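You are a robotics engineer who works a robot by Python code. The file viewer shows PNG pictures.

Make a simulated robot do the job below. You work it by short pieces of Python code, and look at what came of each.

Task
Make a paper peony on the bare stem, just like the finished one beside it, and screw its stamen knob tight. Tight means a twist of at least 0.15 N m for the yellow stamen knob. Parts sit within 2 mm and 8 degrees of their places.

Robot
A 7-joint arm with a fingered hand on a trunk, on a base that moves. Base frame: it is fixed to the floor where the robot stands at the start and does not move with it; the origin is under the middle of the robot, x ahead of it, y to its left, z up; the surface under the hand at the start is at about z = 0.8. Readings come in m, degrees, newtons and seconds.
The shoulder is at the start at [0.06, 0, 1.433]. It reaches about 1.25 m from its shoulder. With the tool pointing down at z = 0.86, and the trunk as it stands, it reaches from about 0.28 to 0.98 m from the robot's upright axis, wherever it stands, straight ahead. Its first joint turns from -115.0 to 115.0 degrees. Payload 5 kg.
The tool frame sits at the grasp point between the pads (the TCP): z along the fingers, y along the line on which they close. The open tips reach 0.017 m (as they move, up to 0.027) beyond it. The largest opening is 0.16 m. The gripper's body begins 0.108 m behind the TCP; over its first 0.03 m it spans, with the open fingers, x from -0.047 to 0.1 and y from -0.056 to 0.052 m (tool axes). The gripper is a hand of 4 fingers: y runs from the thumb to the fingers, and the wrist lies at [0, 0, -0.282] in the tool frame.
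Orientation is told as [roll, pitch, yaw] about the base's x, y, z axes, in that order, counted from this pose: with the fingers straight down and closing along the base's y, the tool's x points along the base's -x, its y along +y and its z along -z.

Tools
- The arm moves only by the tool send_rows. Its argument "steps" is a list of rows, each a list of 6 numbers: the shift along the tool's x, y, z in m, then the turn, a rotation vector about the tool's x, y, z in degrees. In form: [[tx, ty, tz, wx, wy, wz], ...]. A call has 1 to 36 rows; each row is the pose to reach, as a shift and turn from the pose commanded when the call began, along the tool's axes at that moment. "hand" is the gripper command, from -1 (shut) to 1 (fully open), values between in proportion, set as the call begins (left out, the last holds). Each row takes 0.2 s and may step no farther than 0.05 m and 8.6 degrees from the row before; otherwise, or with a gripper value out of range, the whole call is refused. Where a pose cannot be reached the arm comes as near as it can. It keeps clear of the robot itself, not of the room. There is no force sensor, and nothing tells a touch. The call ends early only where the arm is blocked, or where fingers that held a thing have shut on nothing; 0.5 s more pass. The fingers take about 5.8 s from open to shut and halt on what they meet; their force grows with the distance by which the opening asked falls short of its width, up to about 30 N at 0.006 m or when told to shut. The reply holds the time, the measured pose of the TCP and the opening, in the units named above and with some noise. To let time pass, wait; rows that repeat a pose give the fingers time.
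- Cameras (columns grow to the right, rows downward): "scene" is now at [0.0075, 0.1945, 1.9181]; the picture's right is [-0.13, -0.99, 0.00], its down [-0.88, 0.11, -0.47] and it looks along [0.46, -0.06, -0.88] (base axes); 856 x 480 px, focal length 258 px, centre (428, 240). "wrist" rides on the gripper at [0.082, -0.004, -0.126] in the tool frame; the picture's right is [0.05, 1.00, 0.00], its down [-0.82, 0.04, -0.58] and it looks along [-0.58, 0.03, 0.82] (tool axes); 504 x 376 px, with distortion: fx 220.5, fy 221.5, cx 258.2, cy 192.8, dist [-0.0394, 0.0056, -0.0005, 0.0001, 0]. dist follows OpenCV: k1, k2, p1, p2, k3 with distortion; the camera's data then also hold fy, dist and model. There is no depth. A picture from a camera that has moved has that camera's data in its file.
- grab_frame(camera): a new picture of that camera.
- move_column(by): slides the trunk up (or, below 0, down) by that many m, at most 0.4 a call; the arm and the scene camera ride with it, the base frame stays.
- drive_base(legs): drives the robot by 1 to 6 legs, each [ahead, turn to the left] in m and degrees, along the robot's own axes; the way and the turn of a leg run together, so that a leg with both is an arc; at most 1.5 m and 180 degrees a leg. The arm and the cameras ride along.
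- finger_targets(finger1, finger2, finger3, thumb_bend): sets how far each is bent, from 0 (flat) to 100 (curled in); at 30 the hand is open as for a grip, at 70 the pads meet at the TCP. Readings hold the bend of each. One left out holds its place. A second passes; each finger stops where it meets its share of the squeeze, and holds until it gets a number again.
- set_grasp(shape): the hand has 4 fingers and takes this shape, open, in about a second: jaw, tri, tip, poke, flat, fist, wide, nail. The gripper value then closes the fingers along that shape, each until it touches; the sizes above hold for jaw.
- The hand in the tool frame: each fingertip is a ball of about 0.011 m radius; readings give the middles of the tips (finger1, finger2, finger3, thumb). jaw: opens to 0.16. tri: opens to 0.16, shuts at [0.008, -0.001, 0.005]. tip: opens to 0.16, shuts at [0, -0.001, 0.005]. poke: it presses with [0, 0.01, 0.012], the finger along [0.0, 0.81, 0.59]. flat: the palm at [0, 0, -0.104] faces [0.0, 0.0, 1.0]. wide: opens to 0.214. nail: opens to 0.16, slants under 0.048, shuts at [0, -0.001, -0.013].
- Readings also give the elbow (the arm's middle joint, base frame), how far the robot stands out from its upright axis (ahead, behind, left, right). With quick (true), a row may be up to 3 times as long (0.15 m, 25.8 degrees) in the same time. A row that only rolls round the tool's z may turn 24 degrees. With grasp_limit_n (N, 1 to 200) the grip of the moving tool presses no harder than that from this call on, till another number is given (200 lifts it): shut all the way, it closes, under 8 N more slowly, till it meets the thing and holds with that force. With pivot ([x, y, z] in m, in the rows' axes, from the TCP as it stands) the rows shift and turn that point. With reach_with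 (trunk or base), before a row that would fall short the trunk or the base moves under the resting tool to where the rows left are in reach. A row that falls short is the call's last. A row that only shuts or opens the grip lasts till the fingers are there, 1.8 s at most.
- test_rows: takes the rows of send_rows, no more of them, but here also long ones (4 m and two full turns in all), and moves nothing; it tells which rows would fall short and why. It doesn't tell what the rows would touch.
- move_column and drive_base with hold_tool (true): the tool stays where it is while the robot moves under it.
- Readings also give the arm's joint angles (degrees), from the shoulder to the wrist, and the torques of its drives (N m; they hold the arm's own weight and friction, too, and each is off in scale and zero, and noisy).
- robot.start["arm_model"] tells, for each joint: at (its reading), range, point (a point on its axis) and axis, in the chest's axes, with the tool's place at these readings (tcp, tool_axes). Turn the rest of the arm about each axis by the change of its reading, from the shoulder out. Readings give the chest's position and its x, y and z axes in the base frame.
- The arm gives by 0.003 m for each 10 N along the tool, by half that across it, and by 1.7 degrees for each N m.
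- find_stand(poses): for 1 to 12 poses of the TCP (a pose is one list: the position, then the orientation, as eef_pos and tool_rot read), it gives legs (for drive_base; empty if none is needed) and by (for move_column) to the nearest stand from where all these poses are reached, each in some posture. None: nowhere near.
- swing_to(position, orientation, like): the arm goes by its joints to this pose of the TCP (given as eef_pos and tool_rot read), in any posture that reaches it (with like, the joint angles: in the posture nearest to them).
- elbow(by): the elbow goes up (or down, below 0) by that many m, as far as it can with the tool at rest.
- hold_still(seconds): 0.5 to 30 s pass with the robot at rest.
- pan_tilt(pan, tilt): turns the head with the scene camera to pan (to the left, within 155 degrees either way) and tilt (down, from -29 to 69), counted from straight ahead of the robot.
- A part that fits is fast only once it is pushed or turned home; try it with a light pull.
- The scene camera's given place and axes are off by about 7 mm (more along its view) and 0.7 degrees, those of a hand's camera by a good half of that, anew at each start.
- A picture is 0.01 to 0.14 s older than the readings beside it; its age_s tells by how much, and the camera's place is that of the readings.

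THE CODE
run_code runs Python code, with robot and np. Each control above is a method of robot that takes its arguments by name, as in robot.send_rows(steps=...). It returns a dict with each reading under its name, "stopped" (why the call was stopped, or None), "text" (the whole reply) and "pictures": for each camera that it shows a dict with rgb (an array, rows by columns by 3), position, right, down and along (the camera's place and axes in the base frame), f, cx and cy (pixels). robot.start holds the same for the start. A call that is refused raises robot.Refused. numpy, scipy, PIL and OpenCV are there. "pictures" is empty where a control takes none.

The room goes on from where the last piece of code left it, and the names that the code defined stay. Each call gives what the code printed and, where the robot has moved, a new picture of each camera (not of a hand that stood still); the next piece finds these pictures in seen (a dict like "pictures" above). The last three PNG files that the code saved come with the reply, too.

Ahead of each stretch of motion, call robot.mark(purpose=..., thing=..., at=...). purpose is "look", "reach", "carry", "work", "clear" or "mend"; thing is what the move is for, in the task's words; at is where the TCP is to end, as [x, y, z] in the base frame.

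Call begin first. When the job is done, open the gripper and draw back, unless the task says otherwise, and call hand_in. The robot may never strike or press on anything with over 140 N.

Request:
begin()

```text
The code runs in /workdir/runs/start0.
t: 0.0
eef_pos: [0.56, -0.2391, 1.0544]
tool_rot: [0.0, 0.0, 0.0]
opening: 0.1599
shape: jaw
bend: [30.0, 30.0, 30.0, 30.0]
fingertips: [[0.0301, 0.0897, 0.0074], [0.0001, 0.0898, 0.0074], [-0.0296, 0.0905, 0.007], [-0.0002, -0.0928, 0.0038]]
joint angles: [29.8, 43.9, 5.0, 119.2, -11.7, 17.3, -105.0]
joint torques: [0.57, -40.39, 2.8, -4.86, -0.46, 0.75, 0.26]
elbow: [0.3869, -0.1843, 1.7649]
trunk travel left (down, up): [-0.788, 0.202]
robot x, y, heading: [-0.0004, -0.0009, -0.1]
stands out: [0.619, 0.31, 0.35, 0.35]
chest position: [-0.0, 0.0002, 1.4327]
chest axes: [[1.0, 0.0, -0.0001], [0.0, 1.0, 0.0], [0.0001, 0.0, 1.0]]
head pan, tilt: [-7.3, 62.2]
at 0 s; pictures: scene, wrist
```

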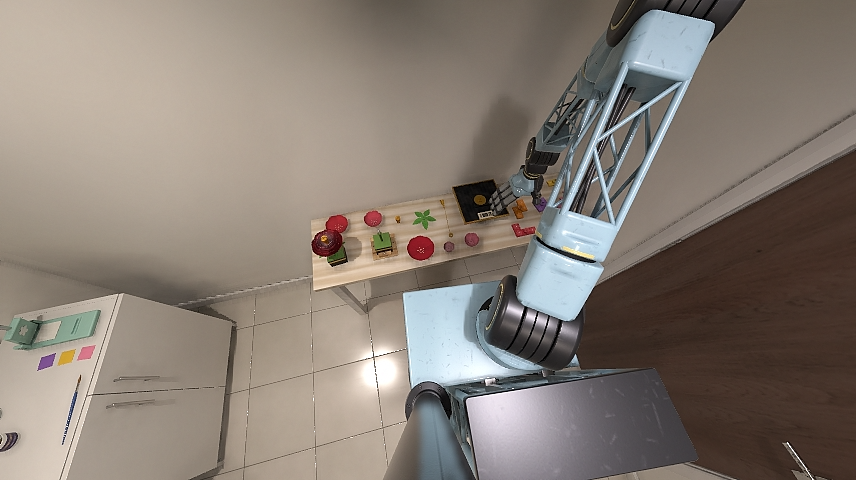

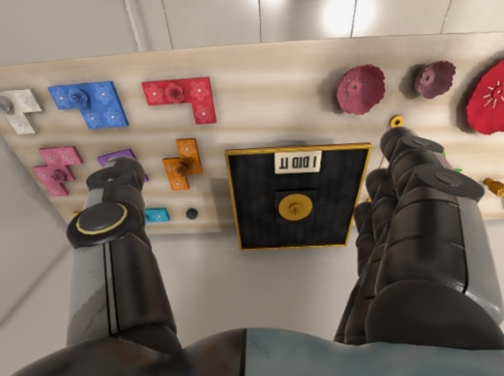

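```python
from PIL import Image
import cv2
print(robot.start.keys())
p=robot.start['pictures']
for k,v in p.items():
    print(k,{a:(b if a!='rgb' else b.shape) for a,b in v.items()})
im=Image.fromarray(p['scene']['rgb'])
im.crop((300,170,570,300)).resize((1620,780),Image.LANCZOS).save('s.png')
Image.fromarray(p['wrist']['rgb']).resize((1512,1128),Image.LANCZOS).save('w.png')
print(robot.start['arm_model'])
print([m for m in dir(robot) if not m.startswith('_')])
```

```text
dict_keys(['stopped', 'text', 't', 'eef_pos', 'tool_rot', 'opening', 'shape', 'bend', 'fingertips', 'joint angles', 'joint torques', 'elbow', 'trunk travel left (down, up)', 'robot x, y, heading', 'stands out', 'chest position', 'chest axes', 'head pan, tilt', 'pictures', 'arm_model'])
scene {'position': array([0.0075, 0.1945, 1.9181]), 'right': array([-0.1266, -0.992 ,  0.    ]), 'down': array([-0.8774,  0.112 , -0.4664]), 'along': array([ 0.4627, -0.059 , -0.8846]), 'f': 258.4, 'cx': 428.0, 'cy': 240.0, 'age_s': 0.03, 'rgb': (480, 856, 3)}
wrist {'position': array([ 0.4752, -0.2436,  1.181 ]), 'right': array([-0.0522,  0.9987,  0.0011]), 'down': array([0.816 , 0.042 , 0.5765]), 'along': array([ 0.5756,  0.031 , -0.8171]), 'f': 220.5, 'cx': 258.2, 'cy': 192.8, 'fy': 221.5, 'dist': array([-0.0394,  0.0056, -0.0005,  0.0001,  0.    ]), 'model': 'radial', 'age_s': 0.02, 'rgb': (376, 504, 3)}
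{'at': [29.8, 43.91, 5.01, 119.22, -11.73, 17.31, -104.98], 'range': [[-112.0, 112.0], [-18.0, 155.0], [-147.0, 147.0], [2.0, 147.0], [-164.0, 164.0], [-115.0, 115.0], [-172.0, 172.0]], 'point': [[0.0599, 0.0001, -0.0999], [0.0599, 0.0001, 0.0001], [0.15, -0.0515, 0.108], [0.3891, -0.1841, 0.3299], [0.4682, -0.2144, 0.2017], [0.5584, -0.2385, -0.0974], [0.5584, -0.2385, -0.1674]], 'axis': [[0.0001, 0.0, -1.0], [0.497, 0.8678, 0.0], [0.6018, -0.3446, 0.7205], [0.4405, 0.8957, 0.0605], [0.2877, -0.0769, -0.9546], [0.2584, 0.966, 0.0], [0.0002, 0.0, -1.0]], 'slides': [False, False, False, False, False, False, False], 'tcp': [0.5584, -0.2385, -0.3791], 'tool_axes': [[-1.0, 0.0, -0.0002], [0.0, 1.0, 0.0], [0.0002, 0.0, -1.0]]}
['Refused', 'start']
at 0 s; pictures: s.png, w.png
```

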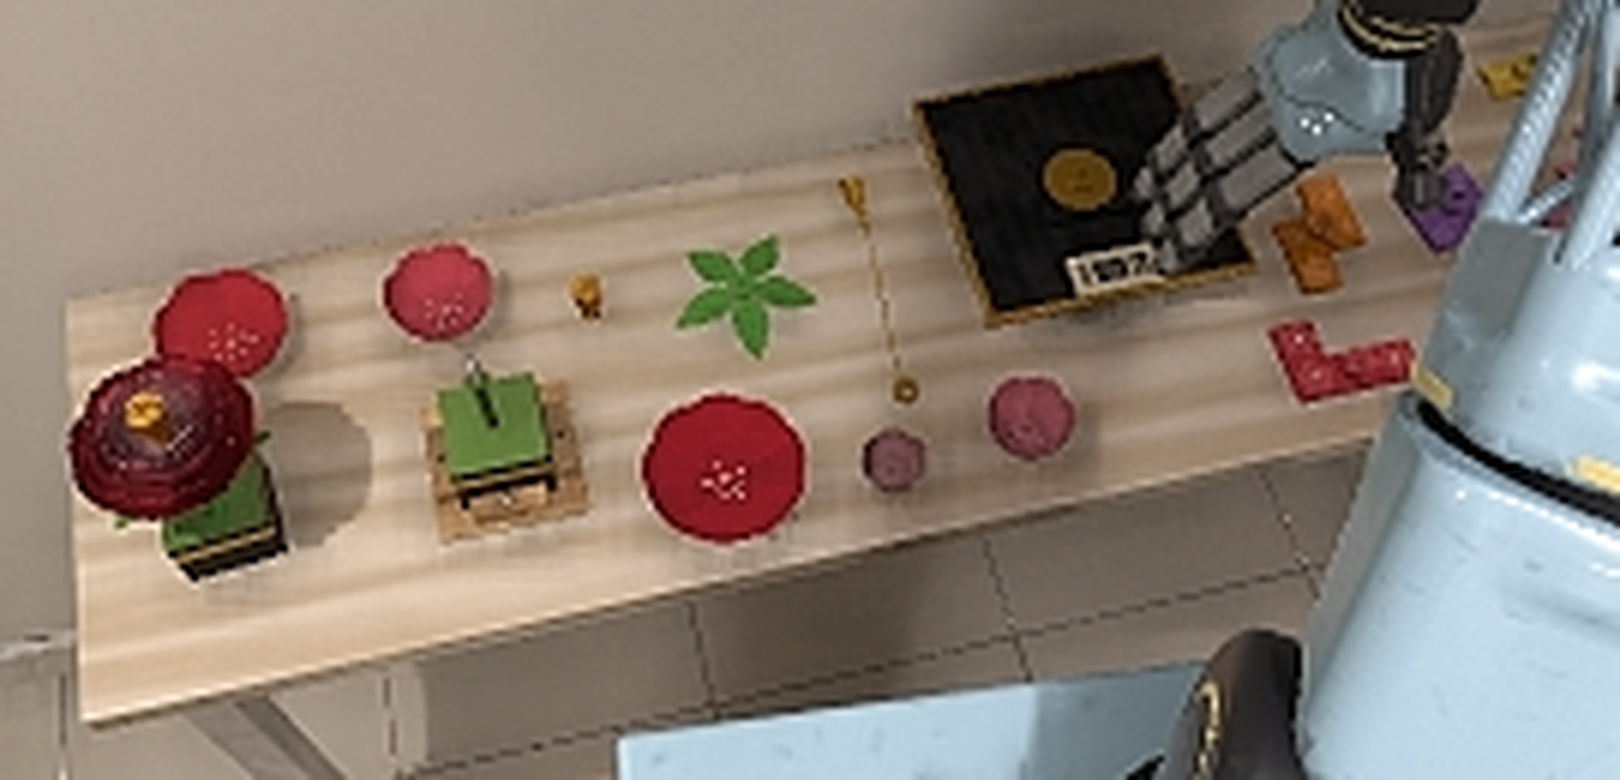

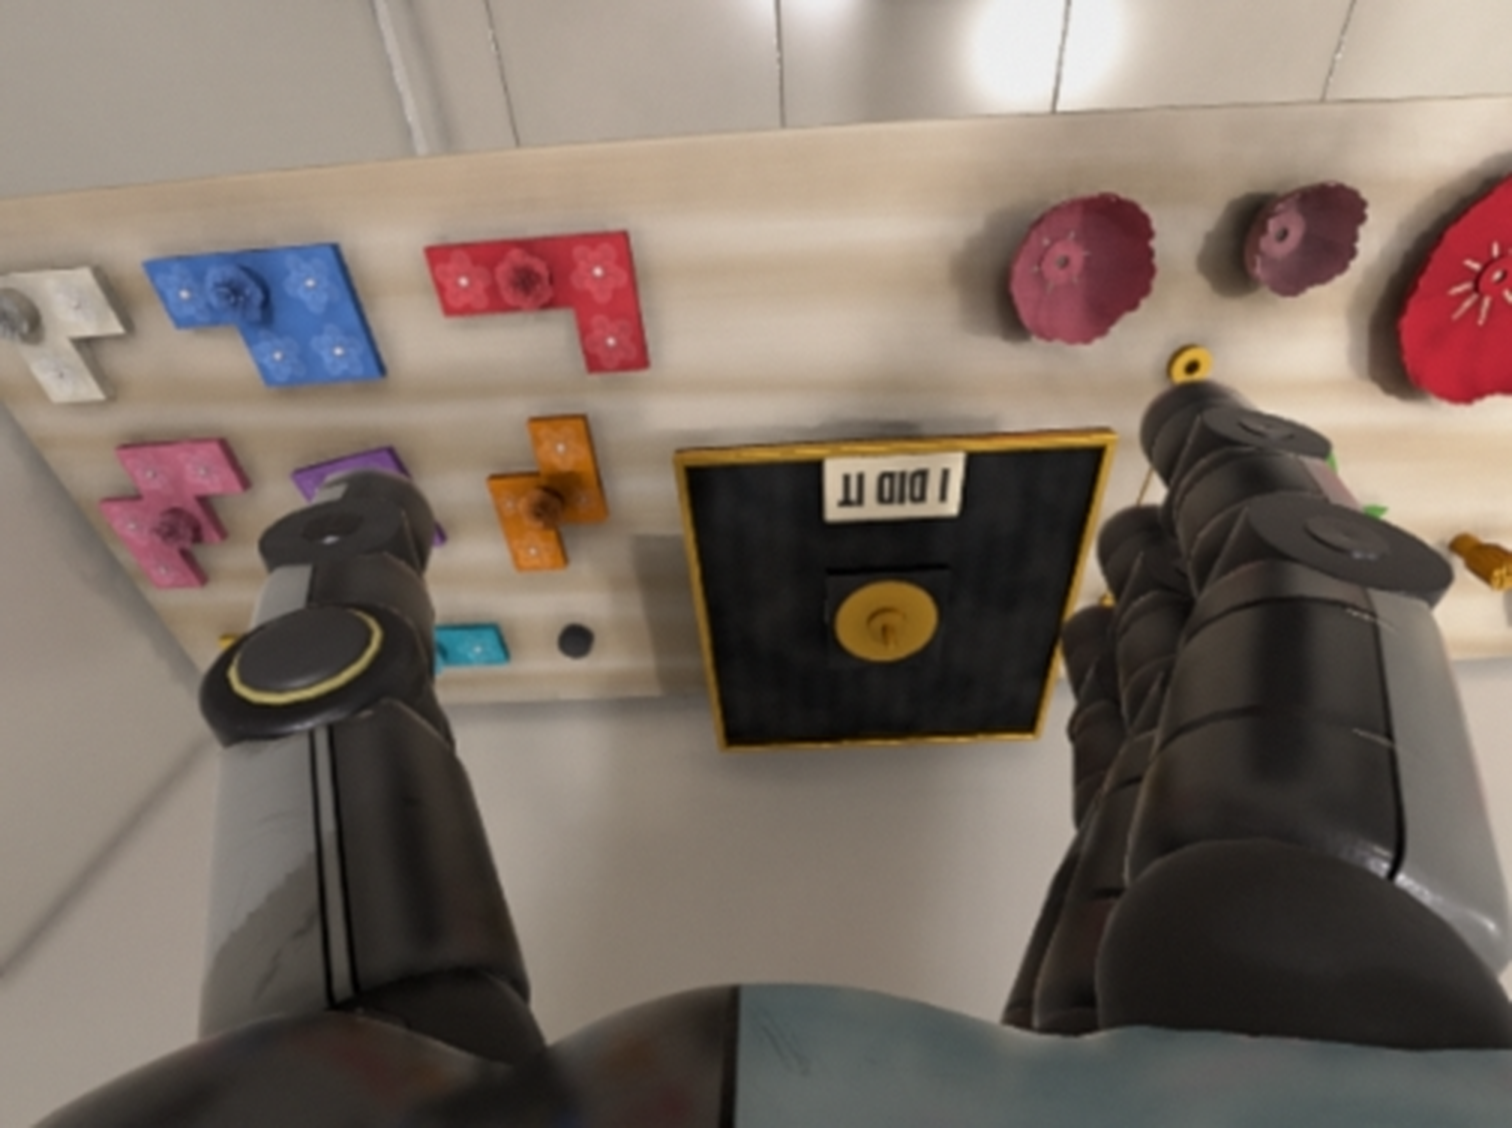

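```python
import numpy as np
from scipy.spatial.transform import Rotation as Rot
np.set_printoptions(precision=4,suppress=True)
def Kd(c):
    K=np.array([[c['f'],0,c['cx']],[0,c.get('fy',c['f']),c['cy']],[0,0,1.]])
    return K,np.array(c.get('dist',np.zeros(5)),float)
def Rc(c): return np.array([c['right'],c['down'],c['along']]).T
def ray(c,u,v):
    K,d=Kd(c)
    n=cv2.undistortPoints(np.array([[[u,v]]],float),K,d)[0,0]
    r=Rc(c)@np.array([n[0],n[1],1]); return r/np.linalg.norm(r)
def onz(c,u,v,z):
    r=ray(c,u,v); o=np.array(c['position']); return o+r*(z-o[2])/r[2]
def proj(c,P):
    K,d=Kd(c); P=np.atleast_2d(np.array(P,float))
    Q=(P-np.array(c['position']))@Rc(c)
    return cv2.projectPoints(Q,np.zeros(3),np.zeros(3),K,d)[0][:,0]
def tri(obs):
    A=np.zeros((3,3));b=np.zeros(3)
    for c,u,v in obs:
        r=ray(c,u,v);M=np.eye(3)-np.outer(r,r);A+=M;b+=M@np.array(c['position'])
    X=np.linalg.solve(A,b)
    return X,[proj(c,X)[0]-[u,v] for c,u,v in obs]
def grab(cam,n=1):
    ims=[]
    for i in range(n):
        r=robot.grab_frame(camera=cam); c=r['pictures'][cam]; ims.append(c['rgb'].astype(float))
    c=dict(c); c['rgb']=np.clip(np.mean(ims,0)+.5,0,255).astype(np.uint8); c['r']={k:v for k,v in r.items() if k!='pictures'}
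    return c
def crop(c,box,s,name):
    im=Image.fromarray(c['rgb']).crop(box); im=im.resize((im.width*s,im.height*s),Image.BICUBIC); im.save(name); return im
S0=grab('scene',6); W0=grab('wrist',3)
print(S0['r'])
for n,(u,v) in dict(big=(724,468),c2=(222,323),c3=(438,292),c4=(1032,417),c5=(895,461),knob=(588,300),leaf=(745,292),stembase=(495,425),model=(230,550),tl=(68,300),bl=(85,722),br=(1370,440)).items():
    print(n,onz(S0,300+u/6-.5,170+v/6-.5,0.8))
print(tri([(S0,300+906/6-.5,170+389/6-.5),(W0,1191/3-.5,366/3-.5)]))
print(tri([(S0,300+1080/6-.5,170+180/6-.5),(W0,885/3-.5,621/3-.5)]))
crop(S0,(305,195,455,285),10,'s.png')
```

```text
{'stopped': None, 'text': 'taken', 'taken': ''}
big [0.5566 0.1625 0.8   ]
c2 [0.7456 0.5675 0.8   ]
c3 [0.7536 0.3858 0.8   ]
c4 [ 0.5708 -0.0923  0.8   ]
c5 [0.5454 0.0253 0.8   ]
knob [0.7294 0.2594 0.8   ]
leaf [0.7205 0.1259 0.8   ]
stembase [0.619  0.3432 0.8   ]
model [0.5346 0.5535 0.8   ]
tl [0.7854 0.6983 0.8   ]
bl [0.4085 0.6552 0.8   ]
br [ 0.5154 -0.3597  0.8   ]
(array([0.5892, 0.0046, 0.8114]), [array([1.0366, 2.4955]), array([1.0813, 7.6876])])
(array([ 0.746 , -0.1608,  0.8565]), [array([-0.1001,  2.2674]), array([-0.84  ,  5.8058])])
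at 0 s; pictures: s.png
```

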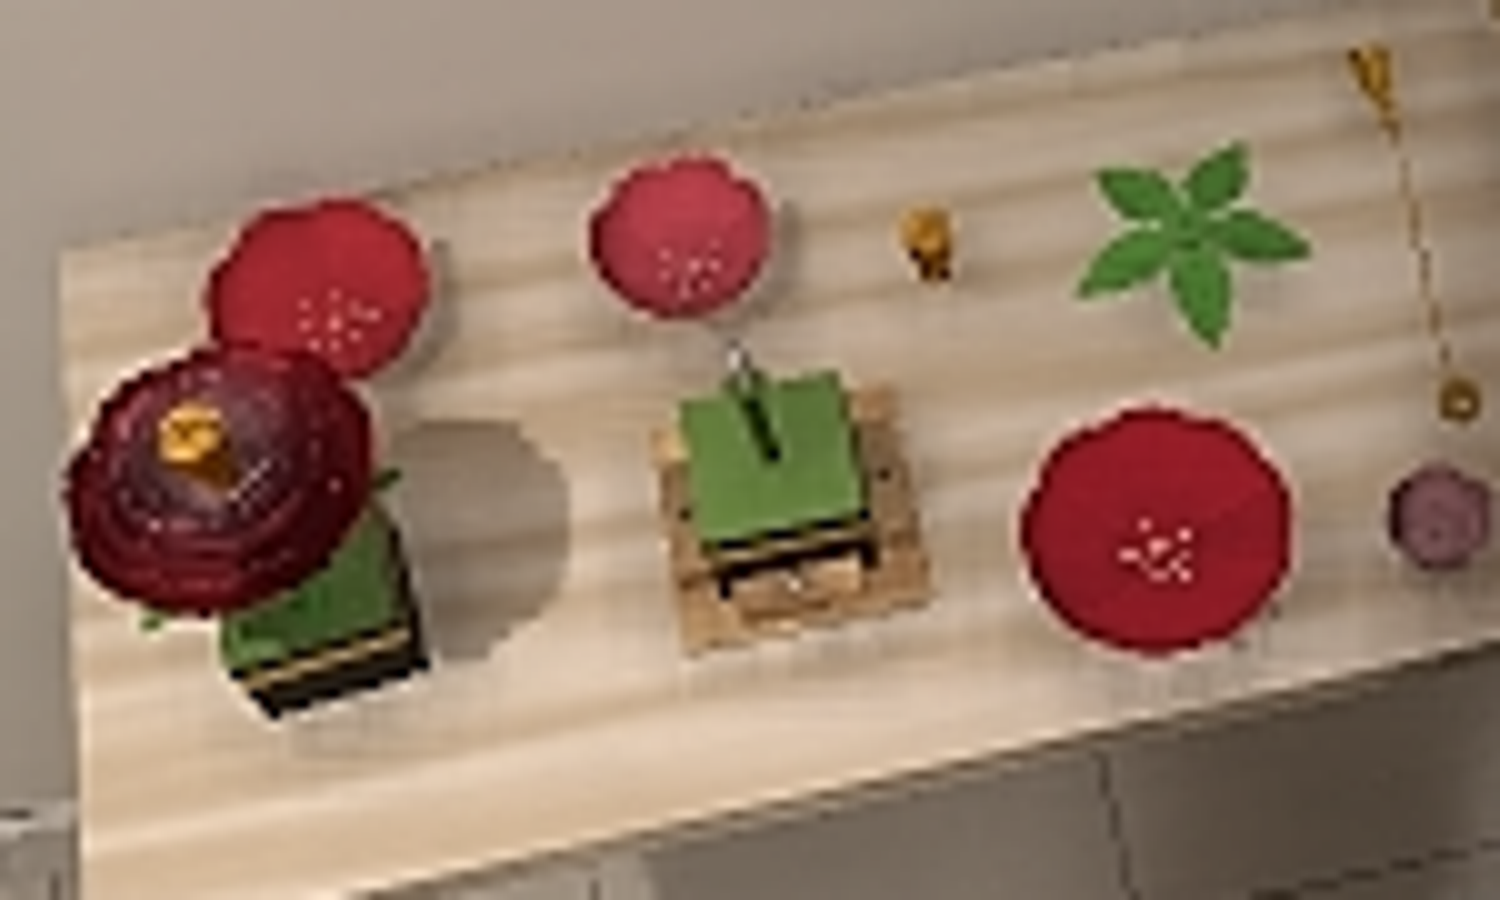

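```python
def sp(u,v): return 305+u/10-.5,195+v/10-.5
for z in (0.8,0.85,0.9,0.95,1.0,1.05):
    print(z,'modelknob',onz(S0,*sp(190,435),z),'pintip',onz(S0,*sp(736,352),z),'stemfoot',onz(S0,*sp(772,455),z))
print('model pot bottom corners',onz(S0,*sp(272,720),.8),onz(S0,*sp(432,665),.8))
print('board corners',[onz(S0,*sp(*q),.8) for q in [(688,657),(933,602),(893,387),(650,432)]])
R0=np.diag([-1.,1,-1])
def Rtool(rpy): return Rot.from_euler('xyz',rpy,degrees=True).as_matrix()@R0
def rpy(R): return Rot.from_matrix(R@R0.T).as_euler('xyz',degrees=True)
st=robot.start
print(Rtool([0,0,0]).T@(W0['position']-np.array(st['eef_pos'])), Rtool([0,0,0]).T@Rc(W0))
for i in range(3):
    c=grab('wrist'); print(c['position'],c['along'])
```

```text
0.8 modelknob [0.6683 0.6277 0.8   ] pintip [0.6816 0.3599 0.8   ] stemfoot [0.621  0.3446 0.8   ]
0.85 modelknob [0.6388 0.6083 0.85  ] pintip [0.6515 0.3525 0.85  ] stemfoot [0.5936 0.3379 0.85  ]
0.9 modelknob [0.6092 0.5889 0.9   ] pintip [0.6213 0.3451 0.9   ] stemfoot [0.5661 0.3312 0.9   ]
0.95 modelknob [0.5797 0.5696 0.95  ] pintip [0.5912 0.3377 0.95  ] stemfoot [0.5387 0.3245 0.95  ]
1.0 modelknob [0.5501 0.5502 1.    ] pintip [0.561  0.3303 1.    ] stemfoot [0.5113 0.3177 1.    ]
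1.05 modelknob [0.5206 0.5308 1.05  ] pintip [0.5309 0.3229 1.05  ] stemfoot [0.4838 0.311  1.05  ]
model pot bottom corners [0.511  0.5808 0.8   ] [0.5296 0.5077 0.8   ]
board corners [array([0.5185, 0.3884, 0.8   ]), array([0.5322, 0.2722, 0.8   ]), array([0.6516, 0.2834, 0.8   ]), array([0.6414, 0.4035, 0.8   ])]
[ 0.0848 -0.0045 -0.1266] [[ 0.0522 -0.816  -0.5756]
 [ 0.9987  0.042   0.031 ]
 [-0.0011 -0.5765  0.8171]]
[ 0.4752 -0.2436  1.181 ] [ 0.5756  0.031  -0.8171]
[ 0.4752 -0.2436  1.181 ] [ 0.5756  0.031  -0.8171]
[ 0.4752 -0.2436  1.181 ] [ 0.5756  0.031  -0.8171]
at 0 s; pictures: none, as the robot has not moved
```

```python
import pickle
CMD={'p':np.array([0.558,-0.239,1.054]),'R':Rtool([0,0,0])}
LOG=[]; PICS={}
PICS['S0']=S0;PICS['W0']=W0
def rows_for(poses):
    out=[]
    for p,R in poses:
        out.append([float(x) for x in np.r_[CMD['R'].T@(p-CMD['p']),Rot.from_matrix(CMD['R'].T@R).as_rotvec(degrees=True)]])
    return out
def show(r):
    print('t',r['t'],'pos',r['eef_pos'],'rot',r['tool_rot'],'open',r['opening'],'stopped',r['stopped'],'| cmd',CMD['p'],rpy(CMD['R']))
def send(poses,quiet=False,**kw):
    r=robot.send_rows(steps=rows_for(poses),**kw)
    CMD['p'],CMD['R']=np.array(poses[-1][0],float),poses[-1][1]
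    LOG.append((CMD['p'].copy(),CMD['R'].copy(),r))
    if not quiet: show(r)
    if r['stopped']: print('STOPPED',r['text'])
    return r
def path(wps,v=0.04,w=7.5,blend=0.03,nmin=1):
    # waypoints (p,R) -> eased rows with rounded corners
    P=[CMD['p']]+[np.array(p,float) for p,_ in wps]; Rs=[CMD['R']]+[R for _,R in wps]
    vs=v if isinstance(v,(list,tuple)) else [v]*len(wps)
    T=[0]
    for i in range(len(wps)):
        a=np.degrees(Rot.from_matrix(Rs[i].T@Rs[i+1]).magnitude())
        T.append(T[-1]+max(np.linalg.norm(P[i+1]-P[i])/vs[i],a/w,1e-3))
    def at(t):
        t=min(max(t,0),T[-1]); i=min(np.searchsorted(T,t,'right')-1,len(wps)-1); f=(t-T[i])/(T[i+1]-T[i])
        return P[i]+f*(P[i+1]-P[i]), Rs[i]@Rot.from_rotvec(f*Rot.from_matrix(Rs[i].T@Rs[i+1]).as_rotvec()).as_matrix()
    win=min(2.0,T[-1]) if blend else 0
    n=max(int(np.ceil(T[-1]+win)),nmin); out=[]
    for k in range(1,n+1):
        t=(T[-1]+win)*k/n
        ss=[at(t-x) for x in np.linspace(0,win,9)]
        out.append((np.mean([s[0] for s in ss],0),Rot.from_matrix([s[1] for s in ss]).mean().as_matrix()))
    out[-1]=(P[-1],Rs[-1])
    return out
def go(wps,v=0.04,w=7.5,blend=1,nmin=1,**kw):
    ps=path(wps,v,w,blend,nmin)
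    while ps:
        r=send(ps[:36],**kw); ps=ps[36:]
        if r['stopped']: break
    return r
def snap(name,n=3,s=3,save=True):
    c=grab('wrist',n); c['cmd']=(CMD['p'].copy(),CMD['R'].copy()); PICS[name]=c
    if save: crop(c,(0,0,504,376),s,name+'.png')
    return c
robot.mark(purpose='look',thing='petal layers, calyx and stamen knob',at=[0.60,0.10,1.03])
r=go([([0.60,0.10,1.03],Rtool([0,-10,0]))])
c=snap('L1'); print(CMD['R'].T@(c['position']-CMD['p']))
```

```text
t 2.6 pos [0.6012, 0.0987, 1.0287] rot [-0.1, -9.8, 0.0] open 0.1599 stopped None | cmd [0.6  0.1  1.03] [  0. -10.   0.]
[ 0.0808 -0.0051 -0.1259]
at 3 s; pictures: scene, wrist, L1.png
```

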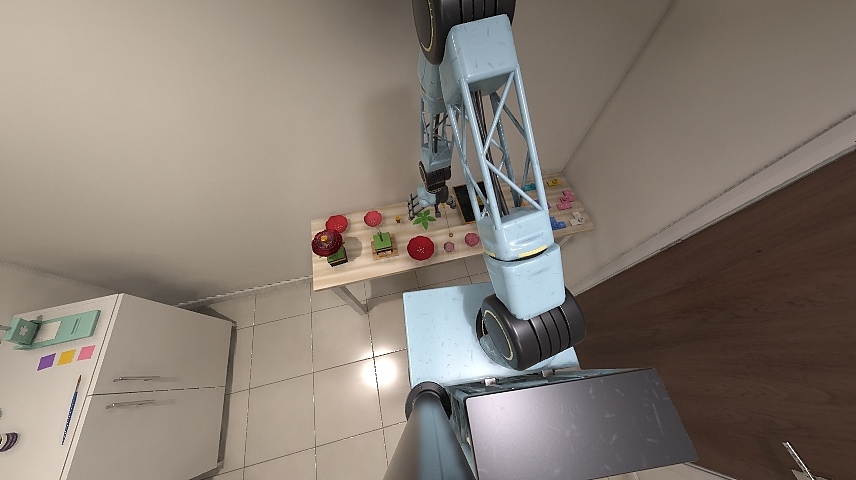

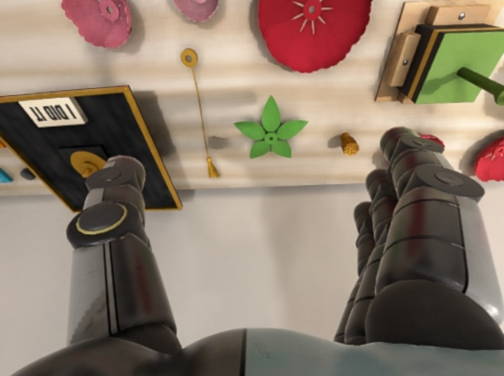

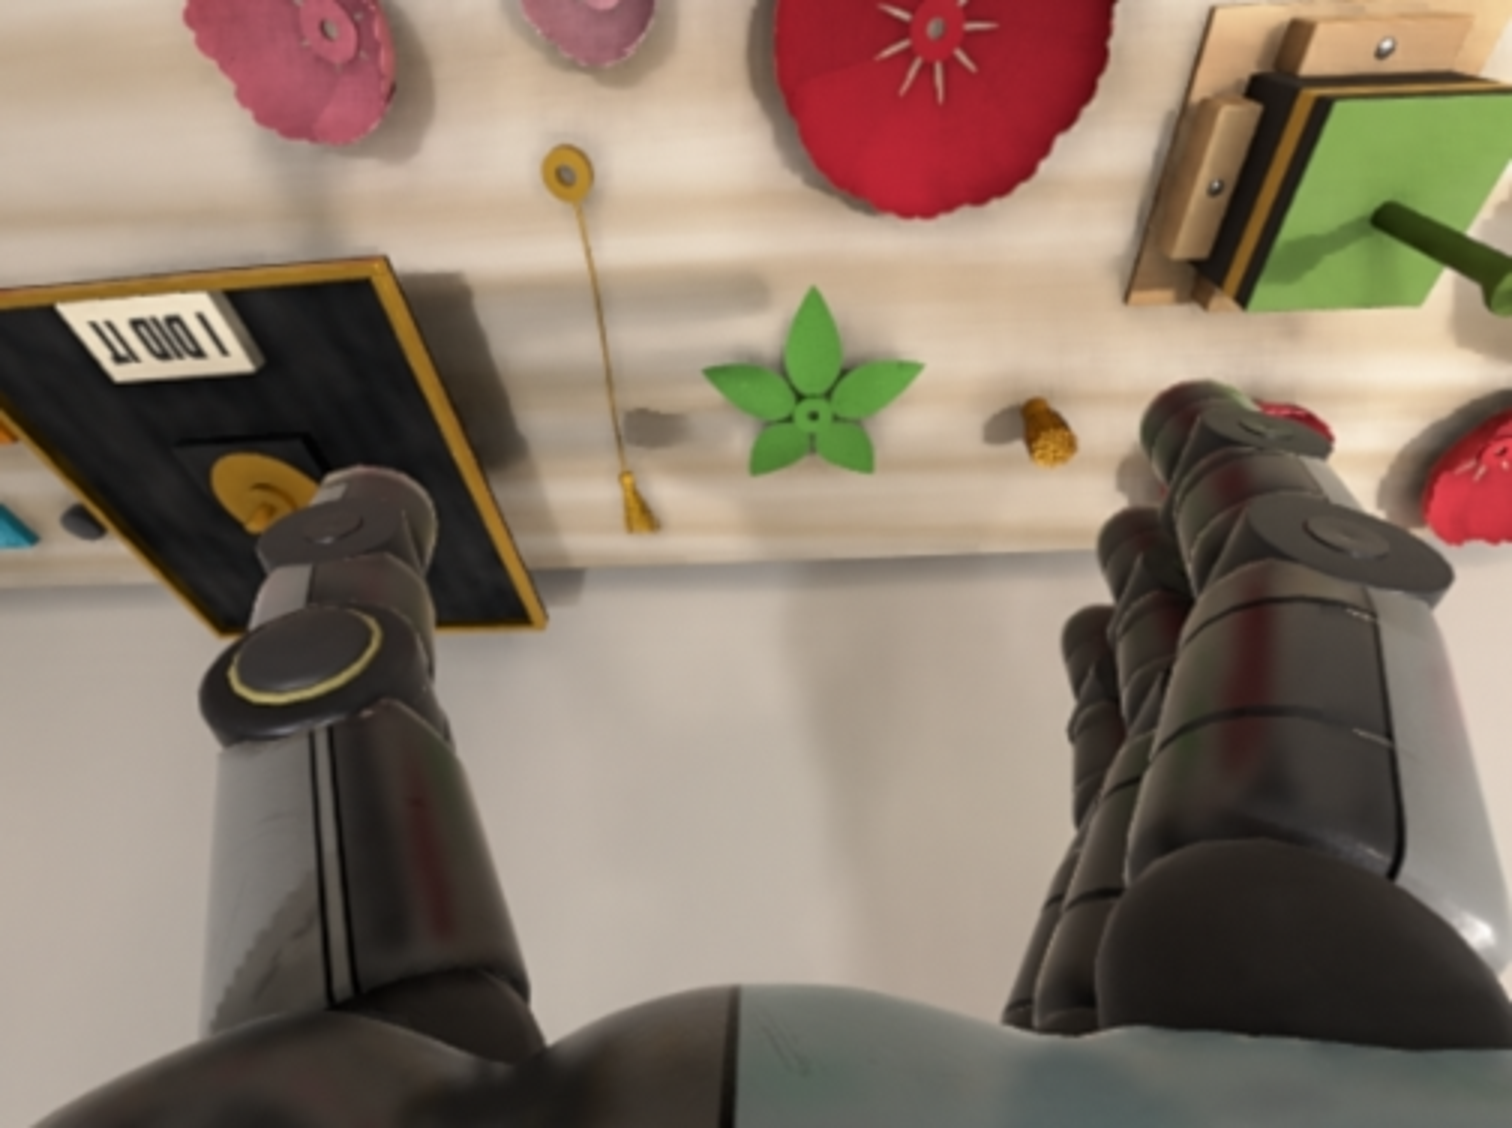

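```python
print('back edge',[onz(PICS['L1'],u/3,v/3,.8) for u,v in [(600,570),(1050,550)]])
robot.mark(purpose='look',thing='bare stem',at=[0.53,0.33,1.02])
r=go([([0.53,0.33,1.02],Rtool([0,-10,0]))])
c=snap('L2'); print(CMD['R'].T@(c['position']-CMD['p']))
```

```text
back edge [array([ 0.8399, -0.0196,  0.8   ]), array([0.8006, 0.298 , 0.8   ])]
t 4.9 pos [0.5311, 0.3315, 1.0205] rot [-0.1, -9.9, 0.1] open 0.1599 stopped None | cmd [0.53 0.33 1.02] [  0. -10.   0.]
[ 0.0817 -0.0031 -0.1255]
at 5 s; pictures: scene, wrist, L2.png
```

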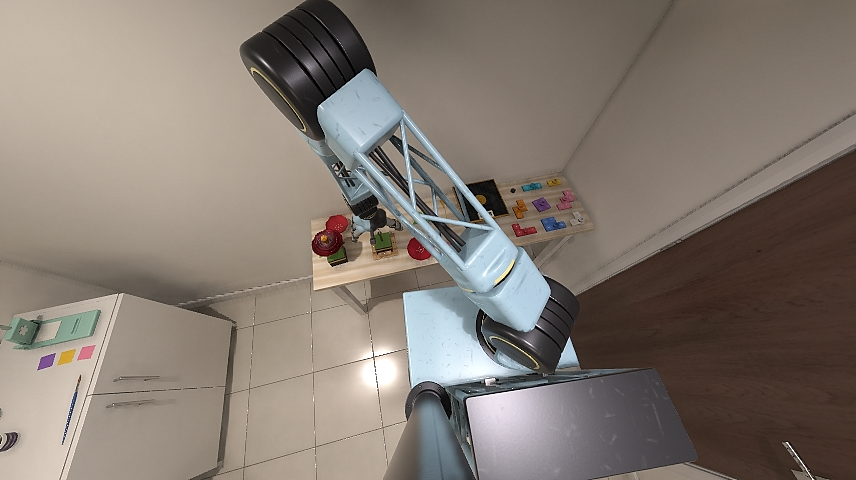

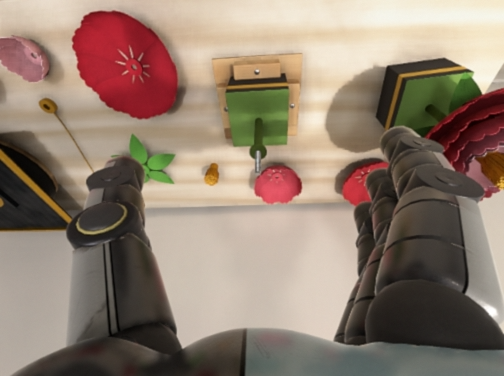

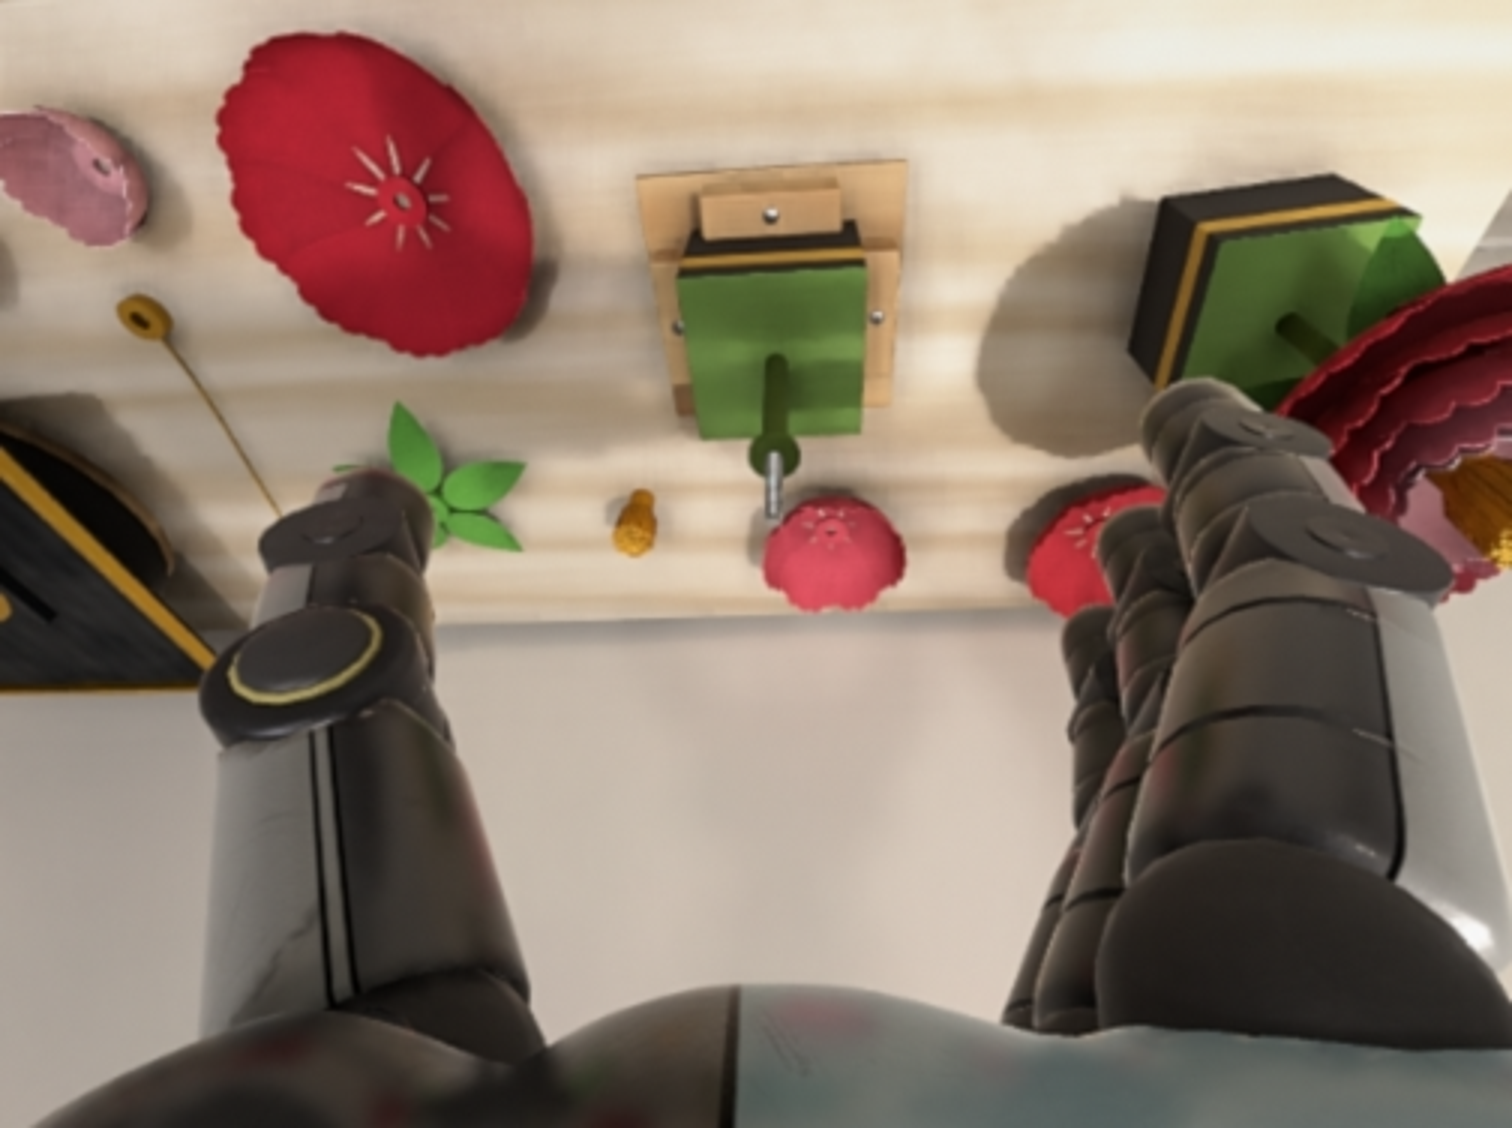

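```python
robot.mark(purpose='look',thing='finished peony',at=[0.52,0.52,1.04])
r=go([([0.52,0.52,1.04],Rtool([0,-5,25]))])
c=snap('L3'); print(CMD['R'].T@(c['position']-CMD['p'])); print(r['joint angles'])
```

```text
t 6.7 pos [0.5221, 0.5203, 1.0404] rot [-0.2, -4.9, 24.9] open 0.1599 stopped None | cmd [0.52 0.52 1.04] [ 0. -5. 25.]
[ 0.0816 -0.0055 -0.1267]
[-55.4, 52.2, -8.0, 100.2, 9.7, 23.8, -73.0]
at 7 s; pictures: scene, wrist, L3.png
```

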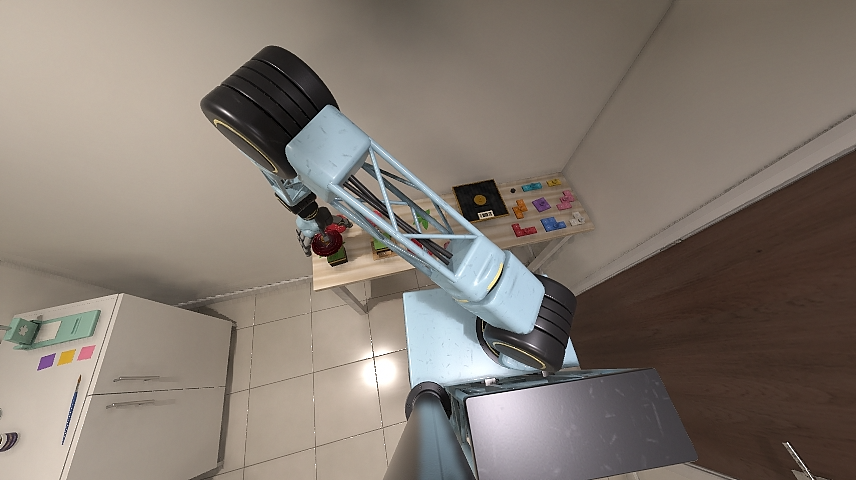

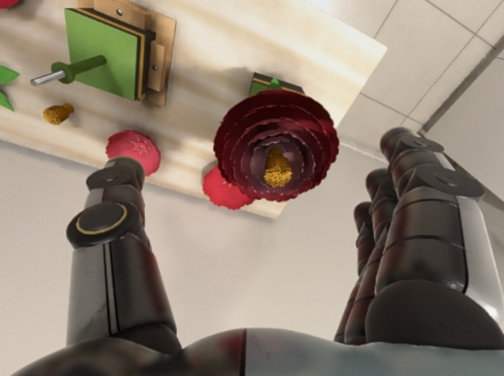

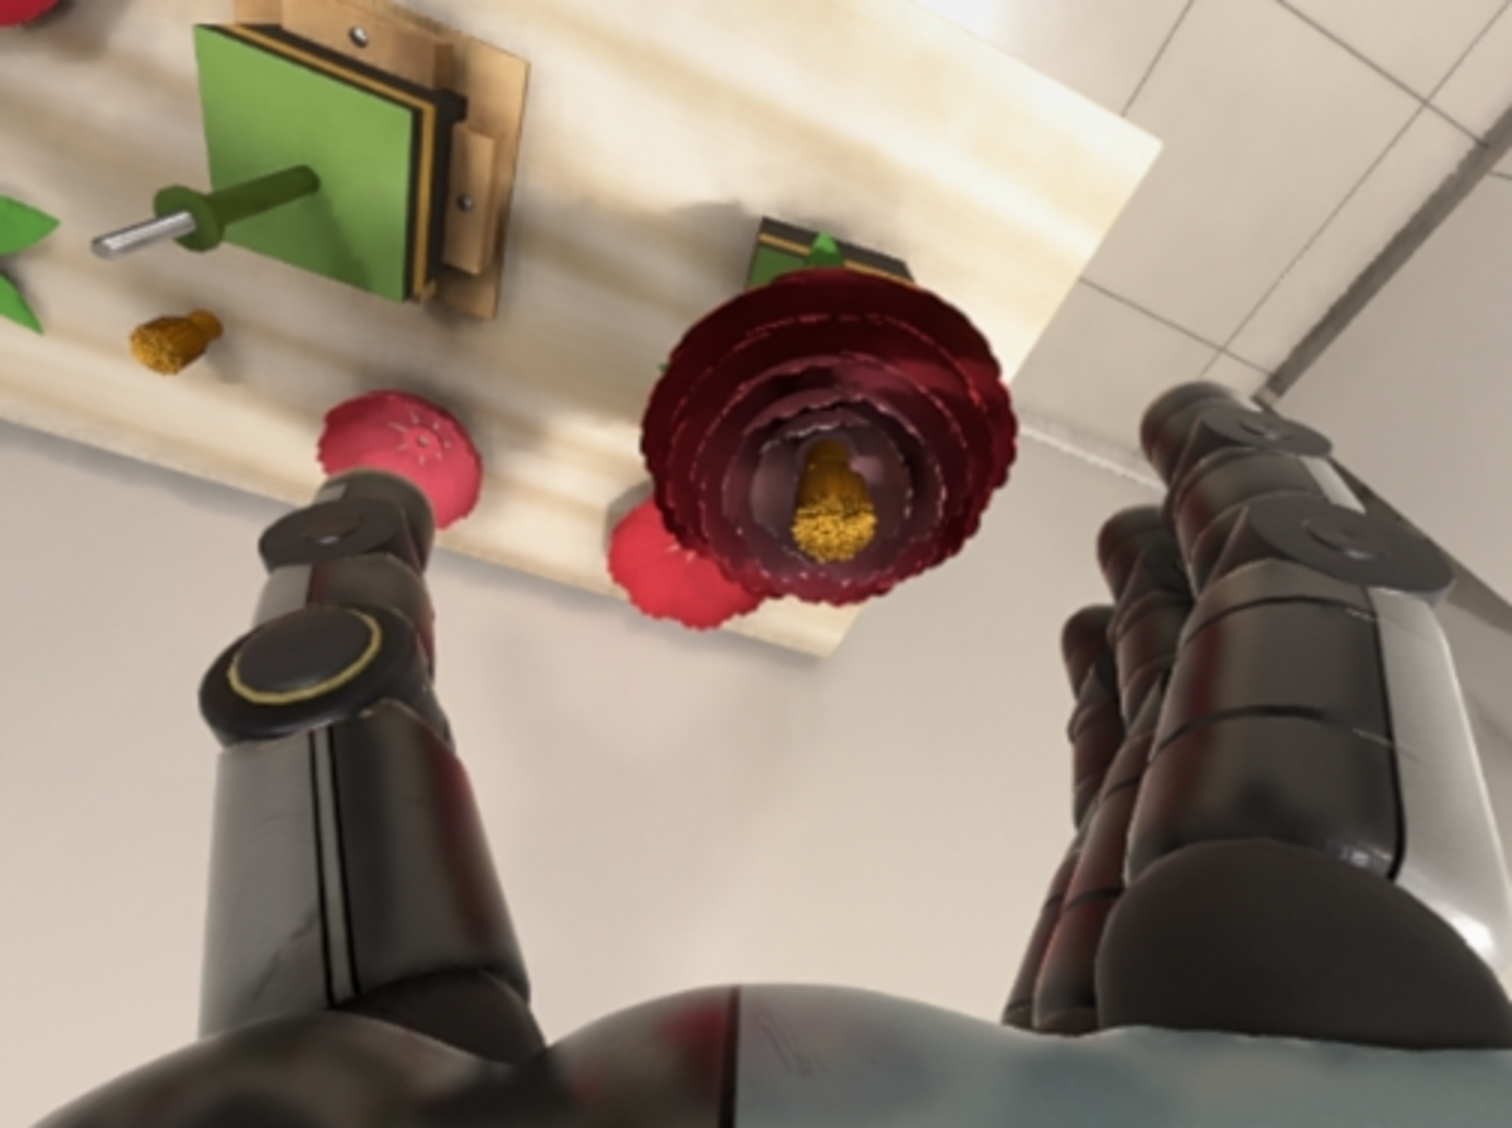

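```python
c=snap('L3',n=10,save=False)
def cropg(c,box,s,name,g=1.0,grid=10,marks=None):
    a=(255*(c['rgb']/255.)**g).astype(np.uint8)
    im=Image.fromarray(a).crop(box); im=np.array(im.resize((im.width*s,im.height*s),Image.BICUBIC))
    if grid:
        for u in range((box[0]//grid+1)*grid,box[2],grid):
            x=int((u-box[0]+.5)*s); cv2.line(im,(x,0),(x,8),(0,255,255),1); cv2.putText(im,str(u),(x-12,22),0,.4,(0,255,255),1)
        for v in range((box[1]//grid+1)*grid,box[3],grid):
            y=int((v-box[1]+.5)*s); cv2.line(im,(0,y),(8,y),(0,255,255),1); cv2.putText(im,str(v),(10,y+4),0,.4,(0,255,255),1)
    if marks is not None:
        for u,v in marks:
            cv2.circle(im,(int(round((u-box[0]+.5)*s-.5)),int(round((v-box[1]+.5)*s-.5))),2,(0,255,255),-1)
    Image.fromarray(im).save(name); return im
cropg(c,(205,68,350,212),8,'a.png',g=.55)
cropg(PICS['L1'],(225,85,375,170),10,'b.png',g=.9)
cropg(PICS['L3'],(15,40,125,135),10,'c.png',g=.9)
def T3(*o): 
    X,e=tri([(PICS[n],u/3-.5,v/3-.5) for n,u,v in o]); return X,np.round(e,1).tolist()
print('pin tip',T3(('L2',773,513),('L3',103,248)))
print('pin foot',T3(('L2',775,455),('L3',187,222)))
print('stem foot',T3(('L1',1385,217),('L2',777,363),('L3',306,179)))
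print('screw',T3(('L1',1386,46),('L2',771,214),('L3',358,36)))
print('knob top',T3(('L1',1053,448),('L2',632,540),('L3',156,353)))
print('big hole',T3(('L1',936,28),('L2',402,201),('W0',1499,275)))
print('ring',T3(('L1',567,174),('L2',141,318),('W0',1191,366)))
print('c3 hole',T3(('L2',831,528),('L3',421,441)))
print('c5 hole',T3(('L2',99,165),('W0',1283,235)))
print('c4 hole',T3(('L1',329,29),('W0',1062,262)))
```

```text
pin tip (array([0.5635, 0.3304, 0.9672]), [[-0.4, 1.9], [1.2, -1.8]])
pin foot (array([0.5642, 0.3306, 0.9341]), [[-0.3, 1.5], [0.9, -1.5]])
stem foot (array([0.5635, 0.3302, 0.8655]), [[0.1, 0.7], [-0.5, 0.7], [0.7, -1.2]])
screw (array([0.5163, 0.3247, 0.8248]), [[-0.3, 1.7], [-0.4, 0.3], [0.5, -1.7]])
knob top (array([0.6944, 0.2509, 0.8379]), [[-0.0, 0.9], [-0.0, 0.5], [0.5, -1.5]])
big hole (array([0.5219, 0.1564, 0.8028]), [[1.0, -1.6], [-1.0, -2.0], [-1.4, 2.5]])
ring (array([0.5812, 0.0012, 0.8062]), [[0.4, -1.2], [-1.0, -1.4], [-0.5, 2.0]])
c3 hole (array([0.7098, 0.3725, 0.8023]), [[-0.2, 1.1], [0.6, -1.0]])
c5 hole (array([0.5105, 0.0241, 0.8044]), [[-1.2, -2.3], [-0.4, 1.8]])
c4 hole (array([ 0.5315, -0.089 ,  0.8034]), [[-0.6, -2.5], [-0.4, 1.6]])
at 7 s; pictures: a.png, b.png, c.png
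```

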